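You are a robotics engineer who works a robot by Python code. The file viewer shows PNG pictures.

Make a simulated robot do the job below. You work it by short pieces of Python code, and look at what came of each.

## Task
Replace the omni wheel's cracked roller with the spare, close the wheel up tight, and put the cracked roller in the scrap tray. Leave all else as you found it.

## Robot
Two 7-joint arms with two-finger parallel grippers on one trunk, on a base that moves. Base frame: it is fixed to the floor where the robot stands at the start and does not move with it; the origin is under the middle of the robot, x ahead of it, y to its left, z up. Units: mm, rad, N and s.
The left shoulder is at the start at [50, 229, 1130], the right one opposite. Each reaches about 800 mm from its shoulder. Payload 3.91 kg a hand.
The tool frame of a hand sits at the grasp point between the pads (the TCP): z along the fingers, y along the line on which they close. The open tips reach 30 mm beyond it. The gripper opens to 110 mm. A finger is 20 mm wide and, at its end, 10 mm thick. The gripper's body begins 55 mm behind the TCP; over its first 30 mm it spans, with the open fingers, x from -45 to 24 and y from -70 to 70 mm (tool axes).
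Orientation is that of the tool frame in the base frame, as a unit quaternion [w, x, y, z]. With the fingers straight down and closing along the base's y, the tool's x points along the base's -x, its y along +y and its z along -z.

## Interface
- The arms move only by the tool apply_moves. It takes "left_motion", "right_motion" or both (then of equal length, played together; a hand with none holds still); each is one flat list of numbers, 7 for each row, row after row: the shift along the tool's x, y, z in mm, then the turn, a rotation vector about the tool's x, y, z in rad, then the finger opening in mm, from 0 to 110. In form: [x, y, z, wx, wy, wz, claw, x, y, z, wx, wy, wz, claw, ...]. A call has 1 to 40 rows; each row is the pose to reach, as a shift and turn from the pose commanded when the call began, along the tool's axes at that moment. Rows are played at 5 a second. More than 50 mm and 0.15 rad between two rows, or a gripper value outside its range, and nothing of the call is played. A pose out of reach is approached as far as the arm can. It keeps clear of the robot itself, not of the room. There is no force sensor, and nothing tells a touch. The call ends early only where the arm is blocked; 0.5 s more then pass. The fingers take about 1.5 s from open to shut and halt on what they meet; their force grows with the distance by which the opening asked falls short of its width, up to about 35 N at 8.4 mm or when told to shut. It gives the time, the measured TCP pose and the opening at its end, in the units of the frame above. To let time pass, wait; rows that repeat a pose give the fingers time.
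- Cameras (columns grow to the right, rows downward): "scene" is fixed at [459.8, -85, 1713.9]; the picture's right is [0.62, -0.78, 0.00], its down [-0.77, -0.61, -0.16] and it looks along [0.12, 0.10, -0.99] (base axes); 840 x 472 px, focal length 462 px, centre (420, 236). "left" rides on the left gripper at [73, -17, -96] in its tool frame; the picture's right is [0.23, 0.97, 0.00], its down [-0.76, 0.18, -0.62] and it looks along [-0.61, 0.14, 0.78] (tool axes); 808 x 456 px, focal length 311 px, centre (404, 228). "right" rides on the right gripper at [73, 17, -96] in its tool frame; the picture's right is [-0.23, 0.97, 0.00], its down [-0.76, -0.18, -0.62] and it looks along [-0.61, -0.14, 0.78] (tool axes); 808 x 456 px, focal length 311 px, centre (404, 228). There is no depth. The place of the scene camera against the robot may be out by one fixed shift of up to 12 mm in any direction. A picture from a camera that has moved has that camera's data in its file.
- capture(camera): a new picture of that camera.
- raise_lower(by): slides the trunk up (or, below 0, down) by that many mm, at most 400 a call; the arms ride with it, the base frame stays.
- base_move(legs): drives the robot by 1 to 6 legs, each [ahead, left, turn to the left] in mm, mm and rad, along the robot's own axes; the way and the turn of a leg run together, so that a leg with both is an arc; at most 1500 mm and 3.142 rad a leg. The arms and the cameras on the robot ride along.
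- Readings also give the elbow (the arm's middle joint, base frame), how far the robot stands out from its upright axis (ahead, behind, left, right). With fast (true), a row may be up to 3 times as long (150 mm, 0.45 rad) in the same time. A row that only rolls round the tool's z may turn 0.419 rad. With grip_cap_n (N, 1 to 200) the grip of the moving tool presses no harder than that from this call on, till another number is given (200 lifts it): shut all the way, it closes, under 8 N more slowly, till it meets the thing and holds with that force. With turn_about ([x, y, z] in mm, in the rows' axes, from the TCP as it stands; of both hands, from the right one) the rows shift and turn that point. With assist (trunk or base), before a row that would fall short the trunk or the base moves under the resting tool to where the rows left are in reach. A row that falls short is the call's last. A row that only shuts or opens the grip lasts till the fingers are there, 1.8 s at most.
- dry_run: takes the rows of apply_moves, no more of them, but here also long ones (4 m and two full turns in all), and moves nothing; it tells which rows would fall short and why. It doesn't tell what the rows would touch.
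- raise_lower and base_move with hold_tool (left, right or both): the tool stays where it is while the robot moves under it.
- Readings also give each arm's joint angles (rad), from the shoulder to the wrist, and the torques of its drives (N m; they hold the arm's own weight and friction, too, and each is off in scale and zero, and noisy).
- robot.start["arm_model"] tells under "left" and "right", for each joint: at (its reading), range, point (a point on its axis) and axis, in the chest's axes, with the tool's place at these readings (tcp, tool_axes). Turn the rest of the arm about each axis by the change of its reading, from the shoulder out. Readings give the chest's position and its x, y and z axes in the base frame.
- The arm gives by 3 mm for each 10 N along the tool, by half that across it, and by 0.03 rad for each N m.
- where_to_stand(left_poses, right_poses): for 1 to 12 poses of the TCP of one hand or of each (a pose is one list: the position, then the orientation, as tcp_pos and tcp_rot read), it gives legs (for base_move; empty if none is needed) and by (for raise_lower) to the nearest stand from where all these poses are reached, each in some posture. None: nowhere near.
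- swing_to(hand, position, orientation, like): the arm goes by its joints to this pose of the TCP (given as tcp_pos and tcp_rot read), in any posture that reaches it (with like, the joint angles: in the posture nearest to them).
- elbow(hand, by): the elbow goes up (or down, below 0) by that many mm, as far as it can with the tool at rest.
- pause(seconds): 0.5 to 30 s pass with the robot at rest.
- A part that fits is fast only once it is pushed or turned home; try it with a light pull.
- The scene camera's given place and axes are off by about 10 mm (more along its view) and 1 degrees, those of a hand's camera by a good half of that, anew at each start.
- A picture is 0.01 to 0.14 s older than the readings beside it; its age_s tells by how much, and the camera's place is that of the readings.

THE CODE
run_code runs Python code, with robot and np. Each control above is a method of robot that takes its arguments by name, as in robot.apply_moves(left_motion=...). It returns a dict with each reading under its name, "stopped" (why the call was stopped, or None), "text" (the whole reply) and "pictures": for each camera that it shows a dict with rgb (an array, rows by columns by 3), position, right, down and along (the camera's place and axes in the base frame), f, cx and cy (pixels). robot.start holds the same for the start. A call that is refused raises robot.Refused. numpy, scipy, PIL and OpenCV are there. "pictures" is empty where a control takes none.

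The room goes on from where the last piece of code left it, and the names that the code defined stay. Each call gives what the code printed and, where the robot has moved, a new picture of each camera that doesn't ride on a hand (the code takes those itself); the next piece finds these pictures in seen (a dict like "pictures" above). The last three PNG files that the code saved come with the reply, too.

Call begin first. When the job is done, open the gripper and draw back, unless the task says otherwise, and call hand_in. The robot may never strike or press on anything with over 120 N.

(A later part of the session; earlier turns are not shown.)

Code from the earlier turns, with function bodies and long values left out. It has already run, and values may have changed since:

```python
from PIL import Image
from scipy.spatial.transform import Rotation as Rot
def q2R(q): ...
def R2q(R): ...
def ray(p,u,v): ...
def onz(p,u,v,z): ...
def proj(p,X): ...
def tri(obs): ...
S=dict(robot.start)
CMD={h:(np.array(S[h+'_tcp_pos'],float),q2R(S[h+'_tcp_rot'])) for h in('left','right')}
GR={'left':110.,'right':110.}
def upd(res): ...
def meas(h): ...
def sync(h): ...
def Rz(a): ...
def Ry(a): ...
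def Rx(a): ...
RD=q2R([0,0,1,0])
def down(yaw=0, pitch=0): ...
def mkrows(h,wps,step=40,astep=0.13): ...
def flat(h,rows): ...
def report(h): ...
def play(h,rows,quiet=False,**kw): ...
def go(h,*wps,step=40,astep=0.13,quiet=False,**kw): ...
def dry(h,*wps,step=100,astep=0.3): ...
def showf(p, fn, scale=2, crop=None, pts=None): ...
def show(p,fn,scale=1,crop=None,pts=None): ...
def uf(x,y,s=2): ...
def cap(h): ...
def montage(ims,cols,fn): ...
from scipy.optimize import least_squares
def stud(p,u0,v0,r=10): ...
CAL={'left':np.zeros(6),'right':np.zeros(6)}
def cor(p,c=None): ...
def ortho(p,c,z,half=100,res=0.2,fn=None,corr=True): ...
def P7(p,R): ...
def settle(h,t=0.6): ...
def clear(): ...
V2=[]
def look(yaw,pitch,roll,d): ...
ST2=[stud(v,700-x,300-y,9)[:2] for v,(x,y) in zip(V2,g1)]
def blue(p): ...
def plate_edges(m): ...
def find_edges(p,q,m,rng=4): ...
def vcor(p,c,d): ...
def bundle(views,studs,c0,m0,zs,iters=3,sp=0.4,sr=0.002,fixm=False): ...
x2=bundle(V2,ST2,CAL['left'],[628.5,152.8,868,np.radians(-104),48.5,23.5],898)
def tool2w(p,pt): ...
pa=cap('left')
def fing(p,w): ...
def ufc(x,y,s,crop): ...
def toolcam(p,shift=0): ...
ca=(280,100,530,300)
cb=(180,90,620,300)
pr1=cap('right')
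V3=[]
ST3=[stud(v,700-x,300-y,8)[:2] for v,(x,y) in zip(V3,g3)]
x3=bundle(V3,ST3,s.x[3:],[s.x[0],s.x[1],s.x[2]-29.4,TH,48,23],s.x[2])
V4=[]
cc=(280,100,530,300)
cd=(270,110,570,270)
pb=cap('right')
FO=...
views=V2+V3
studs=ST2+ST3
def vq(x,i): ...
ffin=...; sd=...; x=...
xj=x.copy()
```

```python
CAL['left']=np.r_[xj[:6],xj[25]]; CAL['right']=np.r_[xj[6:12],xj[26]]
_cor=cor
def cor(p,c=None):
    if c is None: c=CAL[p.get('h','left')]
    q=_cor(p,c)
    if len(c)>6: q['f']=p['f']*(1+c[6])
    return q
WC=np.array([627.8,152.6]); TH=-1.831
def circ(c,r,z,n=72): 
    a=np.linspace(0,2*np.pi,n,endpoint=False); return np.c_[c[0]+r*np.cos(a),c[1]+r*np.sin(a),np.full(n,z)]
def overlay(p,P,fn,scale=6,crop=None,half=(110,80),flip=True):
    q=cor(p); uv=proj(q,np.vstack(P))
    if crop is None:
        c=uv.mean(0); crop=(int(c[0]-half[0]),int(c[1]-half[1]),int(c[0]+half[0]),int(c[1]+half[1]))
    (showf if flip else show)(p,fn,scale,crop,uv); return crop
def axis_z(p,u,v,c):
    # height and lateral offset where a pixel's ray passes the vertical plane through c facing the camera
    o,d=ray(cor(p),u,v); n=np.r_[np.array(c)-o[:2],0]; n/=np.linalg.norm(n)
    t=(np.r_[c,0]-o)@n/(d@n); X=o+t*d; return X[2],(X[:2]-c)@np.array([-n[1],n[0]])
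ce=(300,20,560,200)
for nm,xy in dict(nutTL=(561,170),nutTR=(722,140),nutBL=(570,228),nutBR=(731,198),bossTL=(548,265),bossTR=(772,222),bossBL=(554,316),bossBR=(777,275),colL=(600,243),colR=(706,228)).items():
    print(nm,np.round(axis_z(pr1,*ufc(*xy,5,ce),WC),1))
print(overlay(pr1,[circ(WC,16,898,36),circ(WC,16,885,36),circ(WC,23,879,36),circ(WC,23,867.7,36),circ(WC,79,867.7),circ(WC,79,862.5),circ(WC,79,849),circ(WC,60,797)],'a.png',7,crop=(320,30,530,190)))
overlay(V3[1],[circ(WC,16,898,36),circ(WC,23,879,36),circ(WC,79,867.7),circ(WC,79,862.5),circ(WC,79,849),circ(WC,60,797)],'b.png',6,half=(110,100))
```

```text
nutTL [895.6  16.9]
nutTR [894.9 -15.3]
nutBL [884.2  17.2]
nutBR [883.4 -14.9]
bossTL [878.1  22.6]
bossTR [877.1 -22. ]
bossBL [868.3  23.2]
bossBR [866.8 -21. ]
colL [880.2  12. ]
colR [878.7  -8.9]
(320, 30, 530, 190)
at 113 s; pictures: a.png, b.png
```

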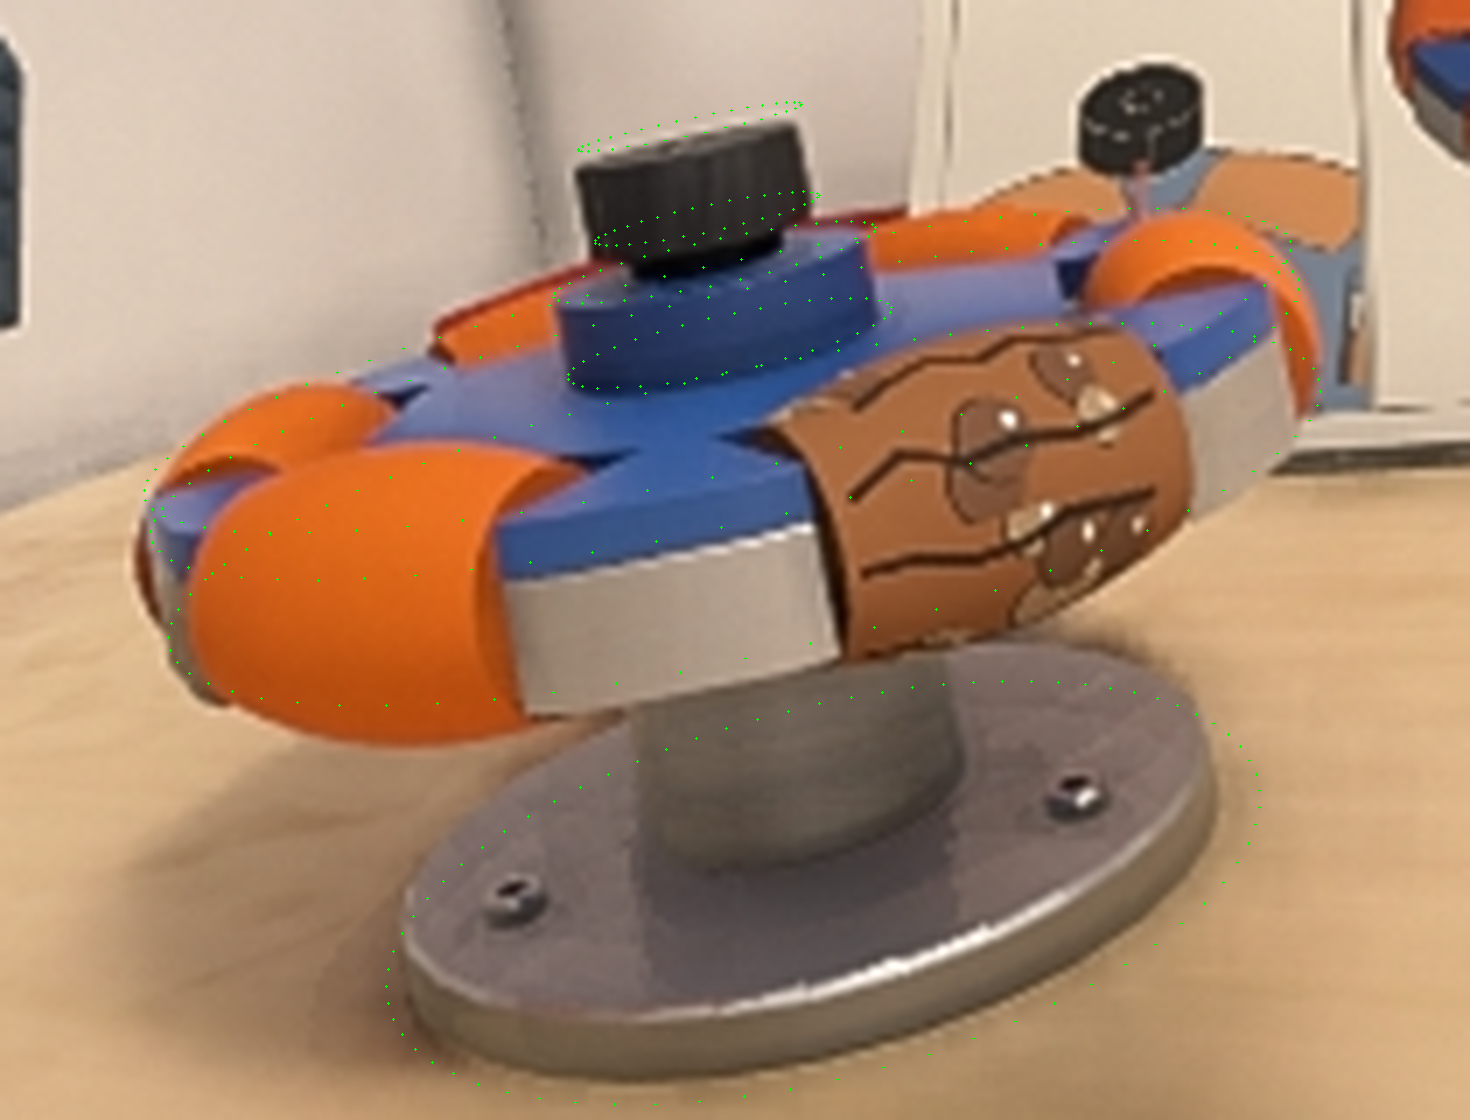

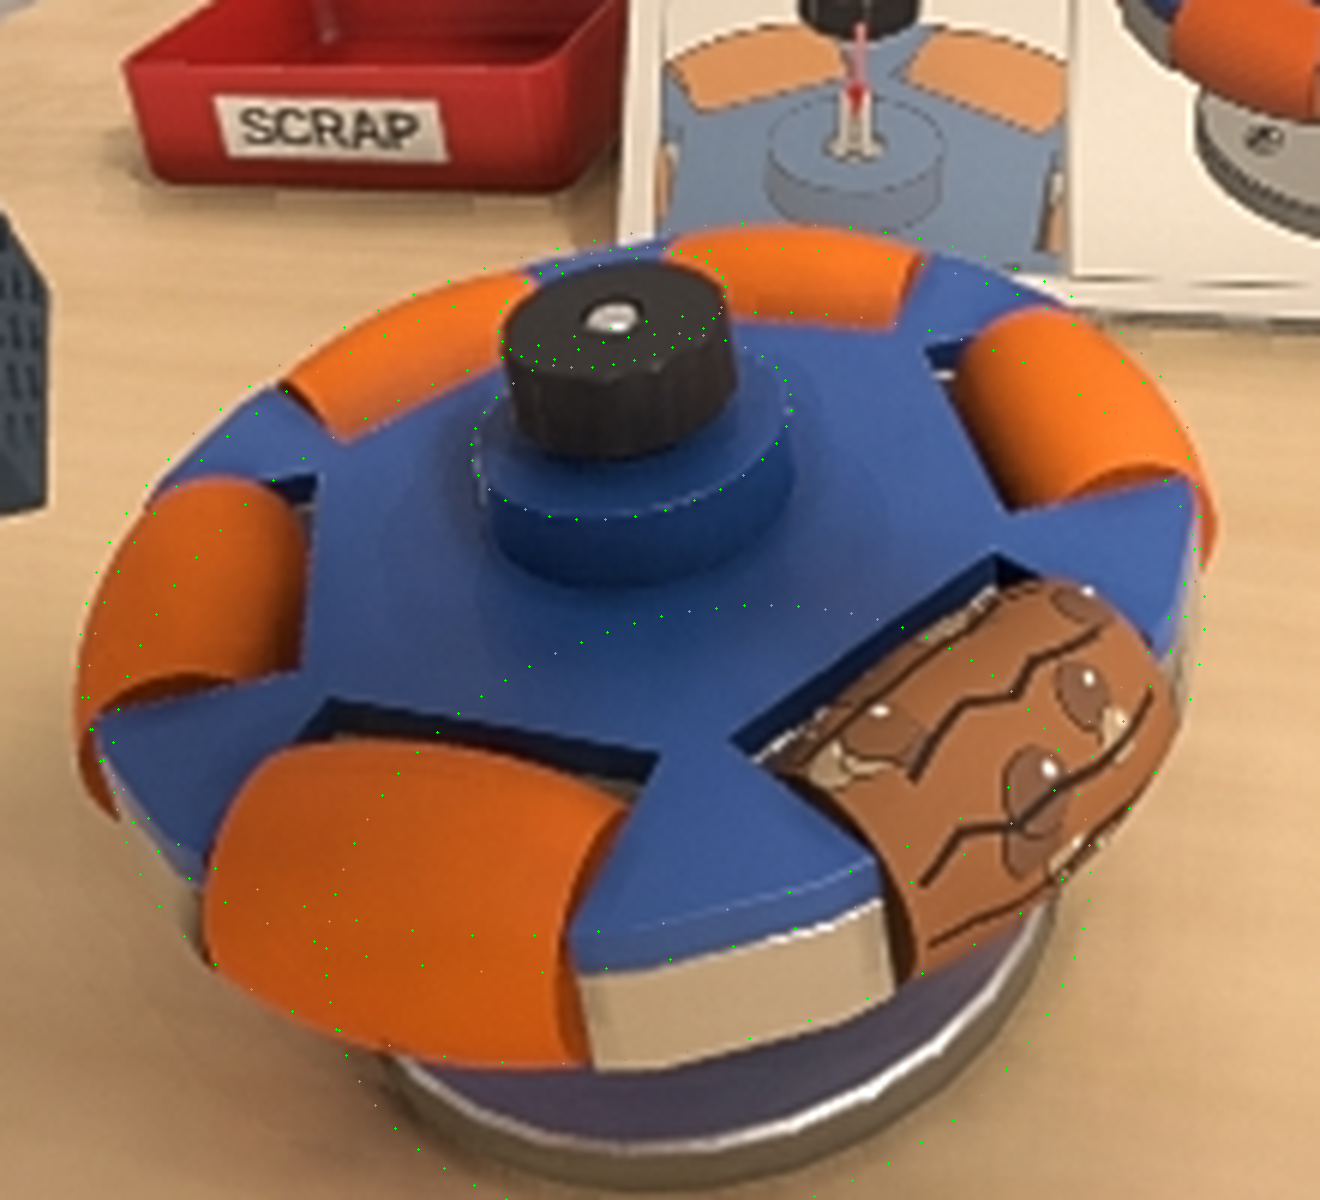

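```python
def goc(h,P,R,g=None,tol=0.45,n=3,quiet=False,**kw):
    P=np.array(P,float)
    r_=go(h,(P,R,g),quiet=True,**kw)
    for i in range(n):
        if r_['stopped']: break
        p,Rm=meas(h); e=P-p; er=Rot.from_matrix(R@Rm.T).as_rotvec()
        if np.linalg.norm(e)<tol and np.linalg.norm(er)<0.006: break
        if np.linalg.norm(e)>6: print('large error',e); break
        r_=go(h,(CMD[h][0]+0.8*e,Rot.from_rotvec(0.6*er).as_matrix()@CMD[h][1]),(None,),quiet=True)
    if not quiet:
        p,Rm=meas(h); print(h,'t',S['time_s'],'at',p,'off',(p-P).round(1),Rot.from_matrix(Rm@R.T).as_rotvec().round(3),'w',S[h+'_gripper_width'],'q',S[h+'_joint angles'])
    return r_
def obs_pose(az,dist,z,pitch):
    d=np.array([np.cos(az),np.sin(az)])
    return np.r_[WC-d*dist,z],down(az,pitch)
OBS=obs_pose(1.0,150,925,1.1)
dry('right',([530,-30,980],down(0.8,0.6),110),OBS)
go('right',([530,-30,980],down(0.8,0.6),110),OBS)
go('left',([650,220,1000],down(-0.5,0.05),60),([*WC,960],down(-1.5)),([*WC,960],down(-2.6)),([*WC,960],down(-3.5)))
print(clear())
```

```text
every row is in reach
right t 115.6 pos [545.1  25.4 927.2] err [-1.7 -1.   2.2] rerr [-0.003 -0.006 -0.   ] w 109.6 q [1.105, 0.609, -1.524, 2.278, -2.819, 0.827, -2.201]
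left t 122.6 pos [628.  151.9 962. ] err [ 0.2 -0.7  2. ] rerr [0.    0.002 0.   ] w 60.3 q [1.782, 0.745, -1.756, 1.794, 1.714, -1.501, -2.466]
127
at 123 s; pictures: scene
```

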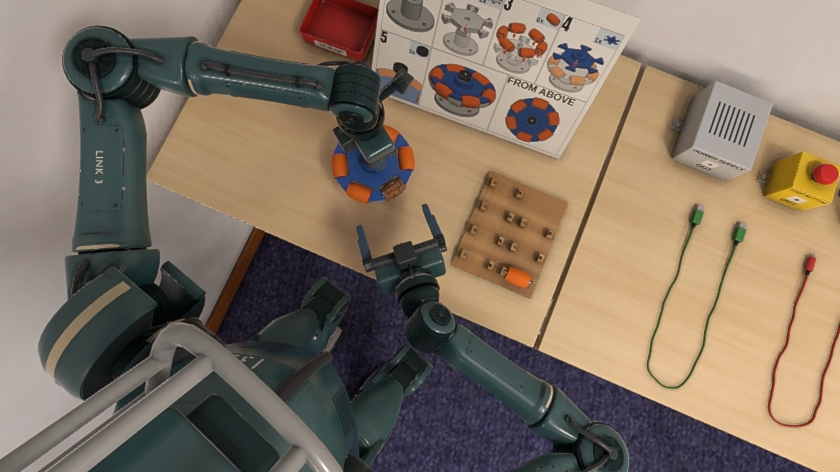

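```python
def both(fn='a.png',zc=890,cen=None,sr=6,sl=4):
    global PL,PR
    PL=cap('left');PR=cap('right')
    c=np.r_[WC,zc] if cen is None else cen
    ims=[]
    for p,s_ in((PL,sl),(PR,sr)):
        u,v=proj(cor(p),c); hw=450/s_; hh=420/s_
        show(p,'t.png',s_,(round(u-hw),round(v-hh),round(u-hw)+round(2*hw),round(v-hh)+round(2*hh)))
        ims.append(np.array(Image.open('t.png').rotate(180).resize((900,840))))
    import os; os.remove('t.png')
    montage(ims,2,fn)
goc('left',[*WC,935],down(-3.5),50)
goc('left',[*WC,911],down(-3.5),50)
settle('left',0.5)
both()
print(S['left_joint torques'])
```

```text
left t 125.6 at [627.3 150.4 934.7] off [-0.5 -2.2 -0.3] [ 0.001 -0.004  0.   ] w 50.1 q [1.73, 0.747, -1.772, 1.801, 1.662, -1.454, -2.457]
left t 128.1 at [626.7 150.7 910.6] off [-1.1 -1.9 -0.4] [-0.004  0.003  0.002] w 50.1 q [1.721, 0.744, -1.82, 1.798, 1.651, -1.4, -2.461]
[13.26, 0.36, 8.36, -0.32, 0.02, -0.09, 0.02]
at 129 s; pictures: scene, a.png
```

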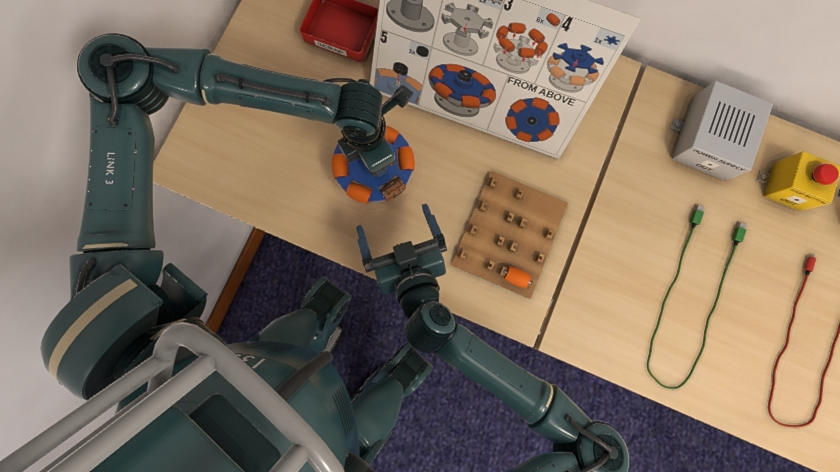

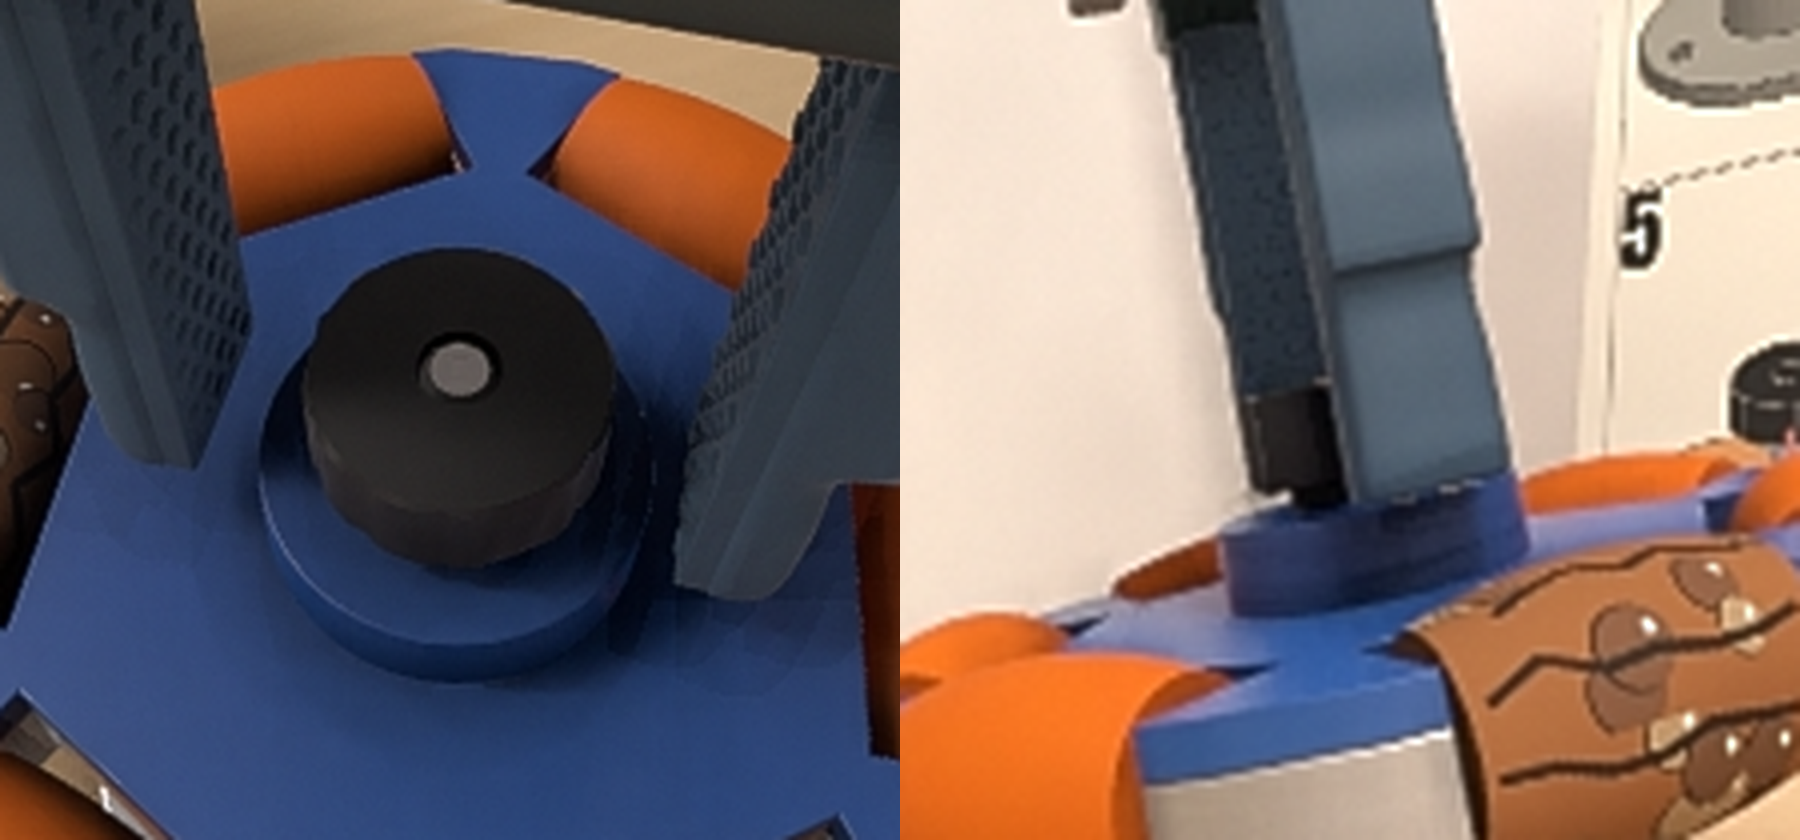

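```python
P=np.r_[WC,911]
print('cmd-off',CMD['left'][0]-P,'meas-off',meas('left')[0]-P)
for i in range(5):
    e=P-meas('left')[0]
    go('left',(CMD['left'][0]+0.5*e,),quiet=True)
    a=meas('left')[0]-P
    settle('left',0.5)
    print('cmd-off',(CMD['left'][0]-P).round(1),'meas-off',a.round(1),(meas('left')[0]-P).round(1),S['chest position'],S['left_joint angles'])
```

```text
cmd-off [-0.32  1.12 -0.8 ] meas-off [-1.  -1.9 -0.3]
cmd-off [ 0.2  2.1 -0.6] meas-off [0.2 0.5 0.2] [0.2 0.4 0.1] [170.0, -25.7, 1118.9] [1.719, 0.745, -1.82, 1.794, 1.651, -1.401, -2.466]
cmd-off [ 0.1  1.9 -0.7] meas-off [0.2 0.4 0.1] [0.2 0.4 0.1] [170.0, -25.7, 1118.9] [1.719, 0.745, -1.82, 1.794, 1.651, -1.401, -2.466]
cmd-off [-0.   1.7 -0.8] meas-off [0.2 0.4 0.1] [0.2 0.4 0.1] [170.0, -25.7, 1118.9] [1.719, 0.745, -1.82, 1.794, 1.651, -1.401, -2.466]
cmd-off [-0.1  1.5 -0.8] meas-off [0.2 0.4 0.1] [0.2 0.4 0.1] [170.0, -25.7, 1118.9] [1.719, 0.745, -1.82, 1.794, 1.651, -1.401, -2.466]
cmd-off [-0.2  1.3 -0.8] meas-off [0.2 0.4 0.1] [0.2 0.4 0.1] [170.0, -25.7, 1118.9] [1.719, 0.745, -1.82, 1.794, 1.651, -1.401, -2.466]
at 133 s; pictures: scene
```

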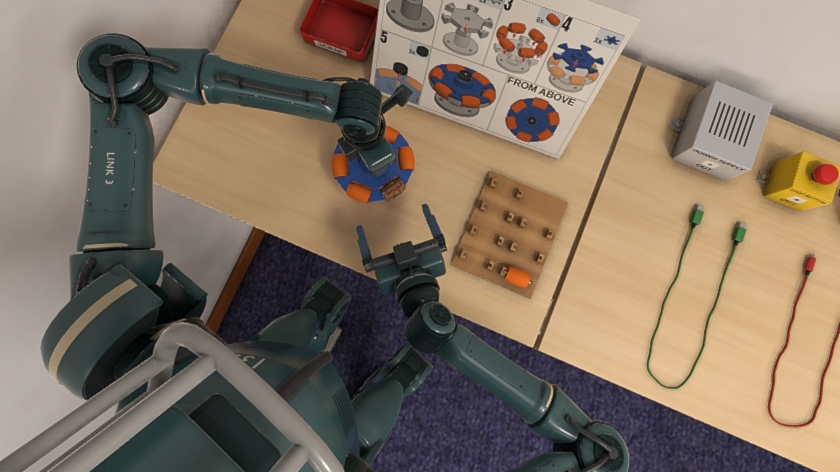

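```python
def goc(h,P,R,g=None,tol=0.5,n=8,quiet=False,gain=0.5,**kw):
    P=np.array(P,float)
    r_=go(h,(P,R,g),quiet=True,**kw)
    r_=fine(h,P,R,tol,n,quiet,gain) or r_
    return r_
def fine(h,P,R,tol=0.5,n=8,quiet=False,gain=0.5):
    r_=None
    for i in range(n):
        p,Rm=meas(h); e=P-p; er=Rot.from_matrix(R@Rm.T).as_rotvec()
        if np.linalg.norm(e)<tol and np.linalg.norm(er)<0.007: break
        if np.linalg.norm(e)>6 or np.linalg.norm(CMD[h][0]-P)>5: print('large error',e); break
        r_=go(h,(CMD[h][0]+gain*e,Rot.from_rotvec(0.4*er).as_matrix()@CMD[h][1]),(None,),quiet=True)
        if r_['stopped']: break
    if not quiet:
        p,Rm=meas(h); print(h,'t',S['time_s'],'at',p,'off',(p-P).round(1),Rot.from_matrix(Rm@R.T).as_rotvec().round(3),'cmdoff',(CMD[h][0]-P).round(1),'w',S[h+'_gripper_width'],'q',S[h+'_joint angles'])
    return r_
def grip(h,g,**kw):
    return go(h,(None,None,g),(None,None,g),**kw)
def yawof(h):
    R=meas(h)[1]@RD.T; return np.arctan2(R[1,0],R[0,0])
def st(h='left'):
    p,R=meas(h); pc,Rc=CMD[h]
    print('t',S['time_s'],'pos-axis',(p-np.r_[WC,0]).round(1),'err',(p-pc).round(1),'rerr',Rot.from_matrix(R@Rc.T).as_rotvec().round(3),'w',S[h+'_gripper_width'],'q7',S[h+'_joint angles'][6],'tq',S[h+'_joint torques'])
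both('b.png')
grip('left',0,quiet=True); st()
P0=CMD['left'][0].copy()
for y in(-3.42,-3.34,-3.2,-3.0):
    go('left',(P0,down(y)),quiet=True); st()
both()
```

```text
t 133.9 pos-axis [  0.3  -1.  911.2] err [ 0.5 -2.3  1. ] rerr [-0.006  0.001  0.001] w 30.7 q7 -2.466 tq [13.49, 1.6, 8.3, -1.25, -0.4, -0.42, 0.06]
t 134.5 pos-axis [  0.2  -1.  911.2] err [ 0.4 -2.3  1. ] rerr [-0.006 -0.001 -0.001] w 30.7 q7 -2.382 tq [12.03, 0.8, 7.69, -0.19, -0.22, -0.07, 0.13]
t 135.0 pos-axis [  0.2  -0.9 911.2] err [ 0.4 -2.2  1. ] rerr [-0.006 -0.001  0.002] w 30.7 q7 -2.302 tq [11.33, 1.14, 7.2, -0.46, 0.05, -0.56, 0.14]
t 135.7 pos-axis [  0.2  -0.7 911.2] err [ 0.4 -2.   1. ] rerr [-0.006 -0.004  0.   ] w 30.7 q7 -2.159 tq [12.22, 1.79, 7.68, -0.16, 0.02, -0.66, 0.11]
t 136.5 pos-axis [  0.2  -0.6 911.3] err [ 0.4 -1.9  1.1] rerr [-0.004 -0.006  0.007] w 30.7 q7 -1.957 tq [12.31, 0.91, 7.61, -0.1, -0.06, -0.04, 0.1]
at 136 s; pictures: scene, b.png, a.png
```

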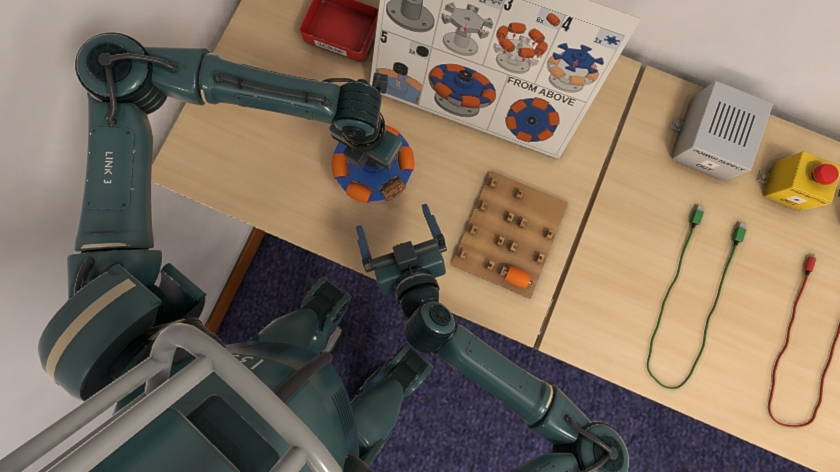

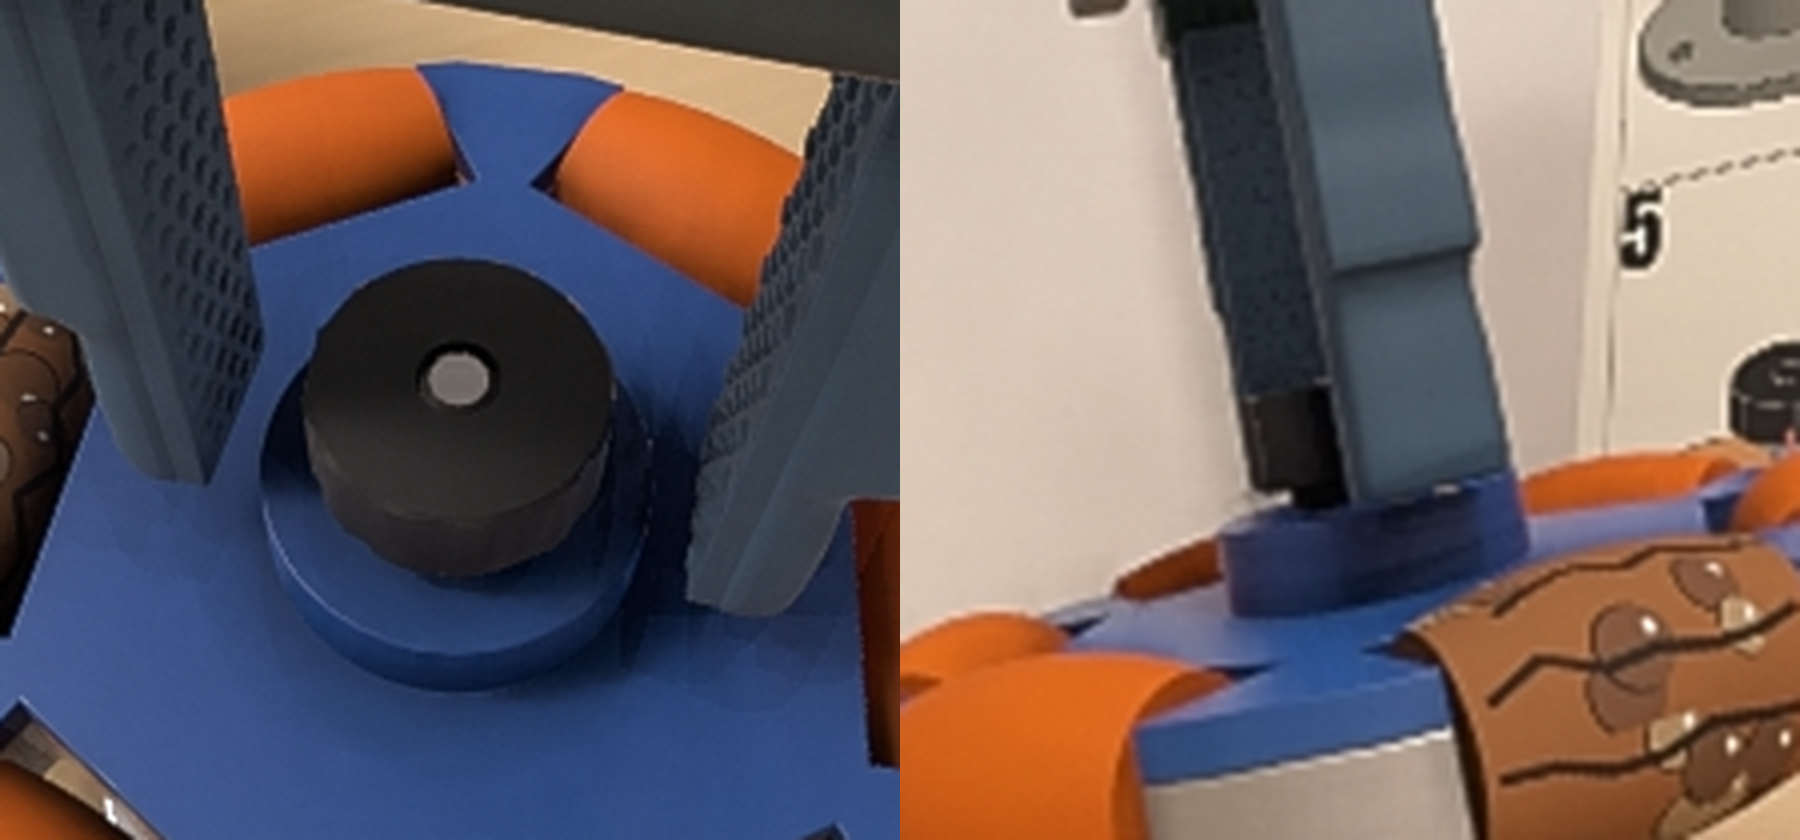

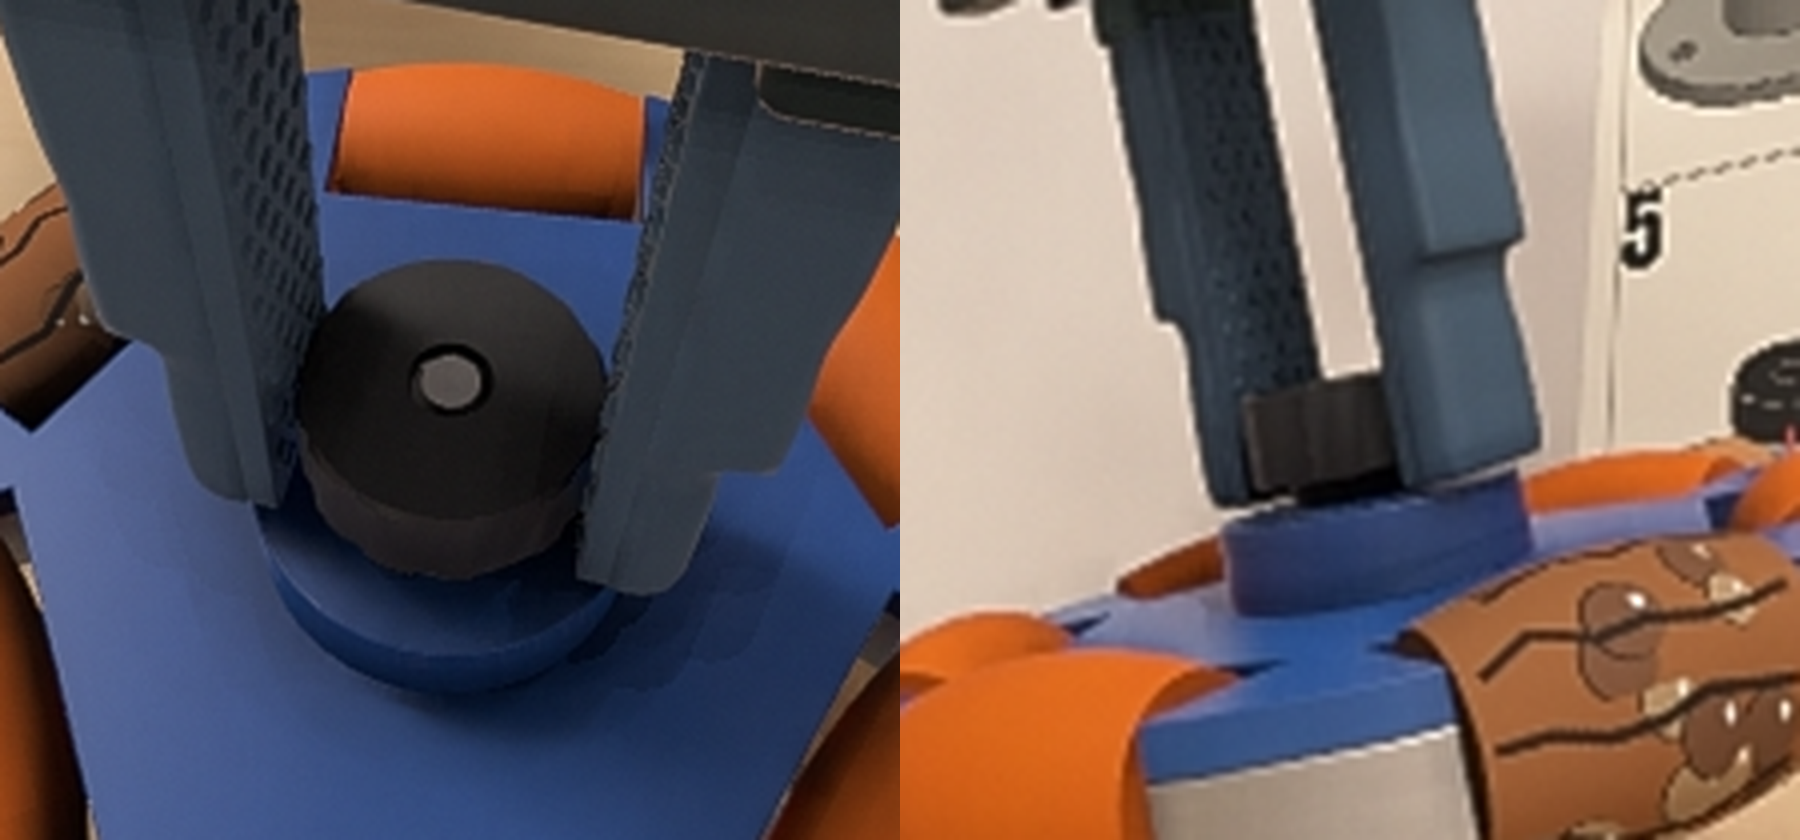

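```python
def roll_to(h,P,y0,y1,step=0.25,**kw):
    p0=CMD[h][0]; n=int(np.ceil(abs(y1-y0)/step)); rows=[]
    for i in range(1,n+1):
        t=i/n; rows.append((p0+(np.array(P)-p0)*t,down(y0+(y1-y0)*t),GR[h]))
    return play(h,rows,quiet=True,**kw)
AX=np.array([627.9,152.2])
go('left',([*AX,911.2],down(-3.0)),quiet=True); st()
y=-3.0
for y1 in(-1.8,-0.6,0.6,1.7):
    z=meas('left')[0][2]+0.3
    r_=roll_to('left',[*AX,z],y,y1,0.14); y=y1; st()
    if r_['stopped']: break
both()
```

```text
t 136.8 pos-axis [  0.2  -0.6 911.3] err [ 0.1 -0.2  0.1] rerr [-0.004 -0.006  0.007] w 30.7 q7 -1.955 tq [13.59, 0.39, 8.62, 0.4, 0.43, -0.26, 0.07]
t 139.0 pos-axis [ -1.3   0.5 911.9] err [-1.4  0.9  0.3] rerr [ 0.001 -0.002  0.001] w 30.6 q7 -0.756 tq [13.46, -1.77, 10.36, -0.62, 0.4, 0.91, 0.05]
t 141.1 pos-axis [ -1.    0.1 910.5] err [-1.1  0.5 -1.7] rerr [ 0.005  0.003 -0.001] w 30.6 q7 0.44 tq [13.82, -0.51, 10.24, -1.17, -0.16, 0.99, 0.05]
t 143.2 pos-axis [ -2.3  -1.1 911.9] err [-2.4 -0.7  1.1] rerr [0.001 0.003 0.001] w 30.6 q7 1.634 tq [12.35, -0.15, 8.26, -1.83, -0.52, 0.56, 0.05]
t 145.3 pos-axis [ -1.3  -1.2 912.7] err [-1.4 -0.8  0.5] rerr [0.001 0.002 0.002] w 30.6 q7 2.737 tq [13.39, 0.18, 8.63, -1.79, -0.44, 0.28, 0.05]
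at 145 s; pictures: scene, a.png
```

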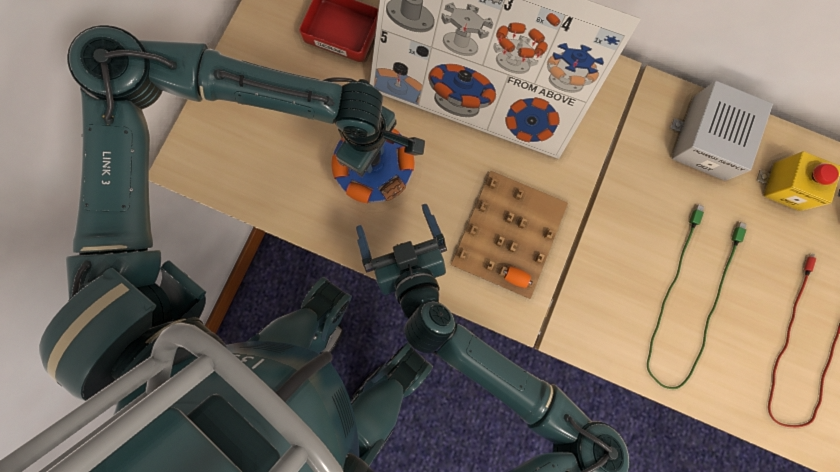

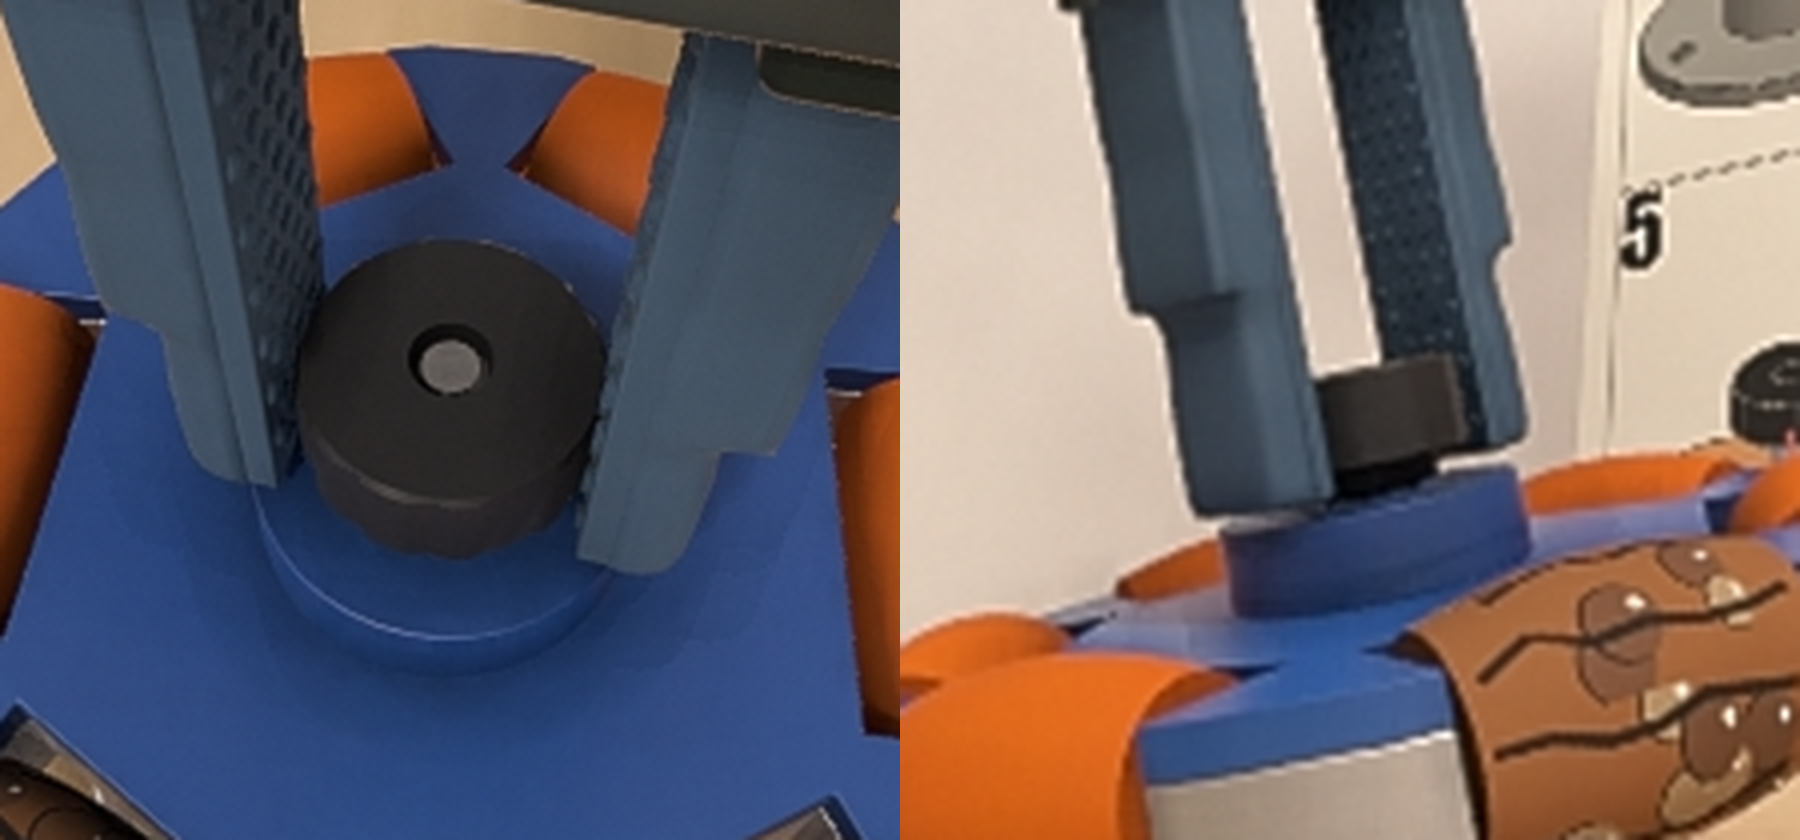

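```python
TOT=5.2
def pulltest(d=4):
    p0,R0_=CMD['left']; z0=meas('left')[0][2]
    go('left',(p0+[0,0,d],),(None,),quiet=True); z1=meas('left')[0][2]
    print('pull: rose',round(z1-z0,1),'of',d); st()
    return z1-z0,p0
def restroke(z,y_from=1.7,y0=-3.6,y1=1.7,feed=1.3):
    global TOT
    grip('left',44,quiet=True)
    r_=roll_to('left',[*AX,z],y_from,y0,0.38)
    if r_['stopped']: return False
    fine('left',np.r_[AX,z],down(y0),tol=0.7,n=5,quiet=True)
    grip('left',0,quiet=True); st()
    go('left',([*AX,z],down(y0)),quiet=True)
    r_=roll_to('left',[*AX,z+feed],y0,y1,0.2); st()
    TOT+=y1-y0
    return not r_['stopped']
d,p0=pulltest()
if d<2.5:
    go('left',(p0,),quiet=True)
    restroke(912.4)
    both()
    d,p0=pulltest()
    both('b.png')
```

```text
pull: rose 0.0 of 4
t 145.9 pos-axis [ -1.3  -1.2 912.7] err [-1.4 -0.8 -3.5] rerr [-0.     0.003  0.005] w 30.6 q7 2.737 tq [18.26, 0.99, 11.34, -1.73, -0.38, -0.17, 0.04]
t 155.2 pos-axis [  1.6  -1.  911.7] err [ 0.8 -2.2  0.3] rerr [-0.003  0.005  0.006] w 30.5 q7 -2.562 tq [13.23, 1.25, 8.45, -0.56, -0.01, -0.05, -0.04]
t 162.3 pos-axis [ -0.4  -2.4 913.5] err [-0.5 -2.  -0.2] rerr [ 0.  0. -0.] w 30.2 q7 2.749 tq [15.33, 1.37, 9.83, -1.65, -0.48, -0.33, 0.03]
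pull: rose 0.0 of 4
t 162.7 pos-axis [ -0.4  -2.5 913.5] err [-0.5 -2.1 -4.2] rerr [0.    0.    0.002] w 30.2 q7 2.754 tq [18.73, 1.02, 12.6, -1.21, -0.14, -0.05, 0.0]
at 163 s; pictures: scene, a.png, b.png
```

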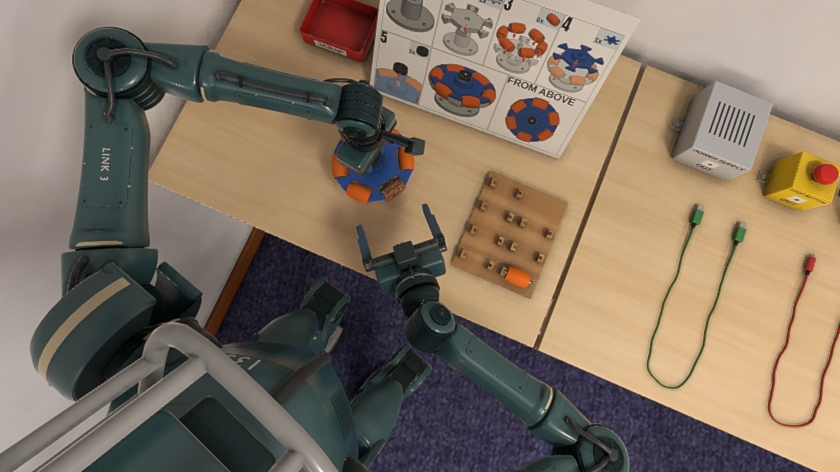

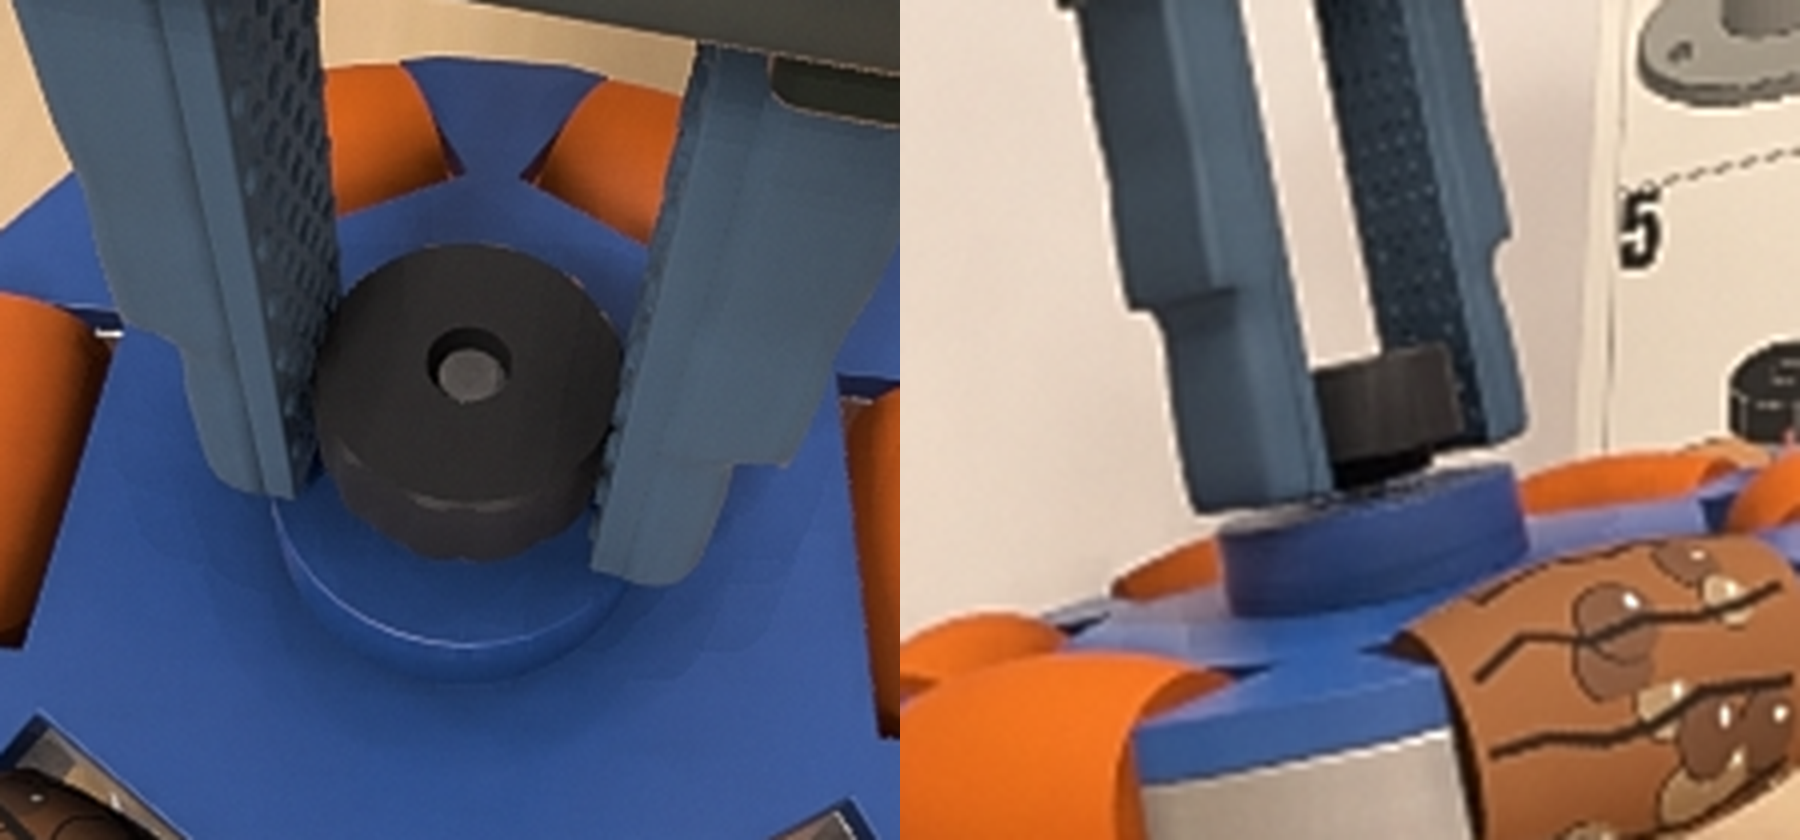

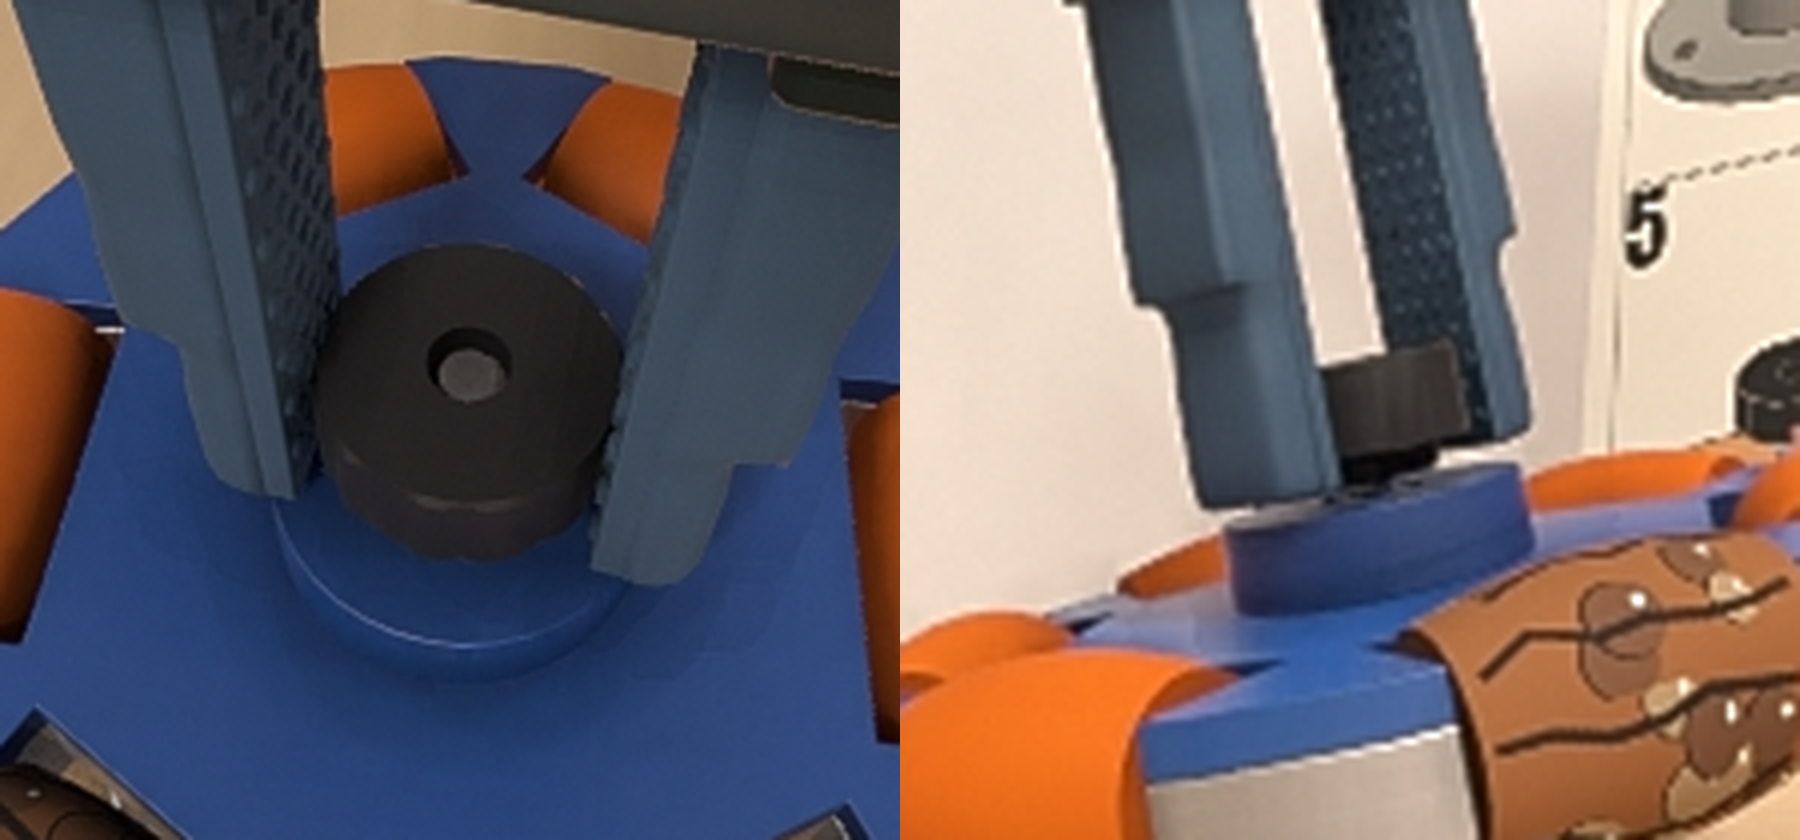

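```python
z=913.7
for k in range(2):
    go('left',(p0,),quiet=True)
    if not restroke(z): break
    z+=1.3
    d,p0=pulltest()
    if d>2.5: break
print(TOT)
both()
```

```text
t 170.2 pos-axis [  0.   -0.8 913.5] err [-0.2 -1.2 -0.9] rerr [ 0.001 -0.006  0.004] w 30.1 q7 -2.552 tq [13.19, 0.31, 8.38, -0.07, 0.15, -0.05, -0.02]
t 177.2 pos-axis [ -0.2  -2.6 914.7] err [-0.3 -2.2 -0.3] rerr [-0.002  0.001 -0.   ] w 30.1 q7 2.747 tq [12.5, 0.55, 8.51, -0.72, -0.46, 0.38, 0.01]
pull: rose 0.0 of 4
t 177.6 pos-axis [ -0.2  -2.6 914.7] err [-0.3 -2.2 -4.3] rerr [-0.003  0.003  0.002] w 30.1 q7 2.749 tq [15.99, 1.23, 10.47, -1.51, -0.31, -0.26, -0.03]
t 186.7 pos-axis [  1.   -1.1 915.1] err [ 2.  -2.2  0. ] rerr [-0.003  0.001  0.003] w 30.2 q7 -2.552 tq [13.31, 1.45, 8.31, -0.24, -0.15, -0.19, -0.01]
t 193.5 pos-axis [ -0.9  -0.3 915.7] err [-1.   0.1 -0.6] rerr [-0.002  0.001 -0.003] w 30.2 q7 2.728 tq [13.51, 1.67, 9.3, 0.14, -0.53, 0.39, 0.07]
pull: rose 0.0 of 4
t 193.9 pos-axis [ -0.9  -0.3 915.7] err [-1.   0.1 -4.6] rerr [-0.002  0.001 -0.002] w 30.2 q7 2.733 tq [16.87, 1.03, 11.69, 0.61, -0.07, 0.19, -0.05]
21.1
at 194 s; pictures: scene, a.png
```

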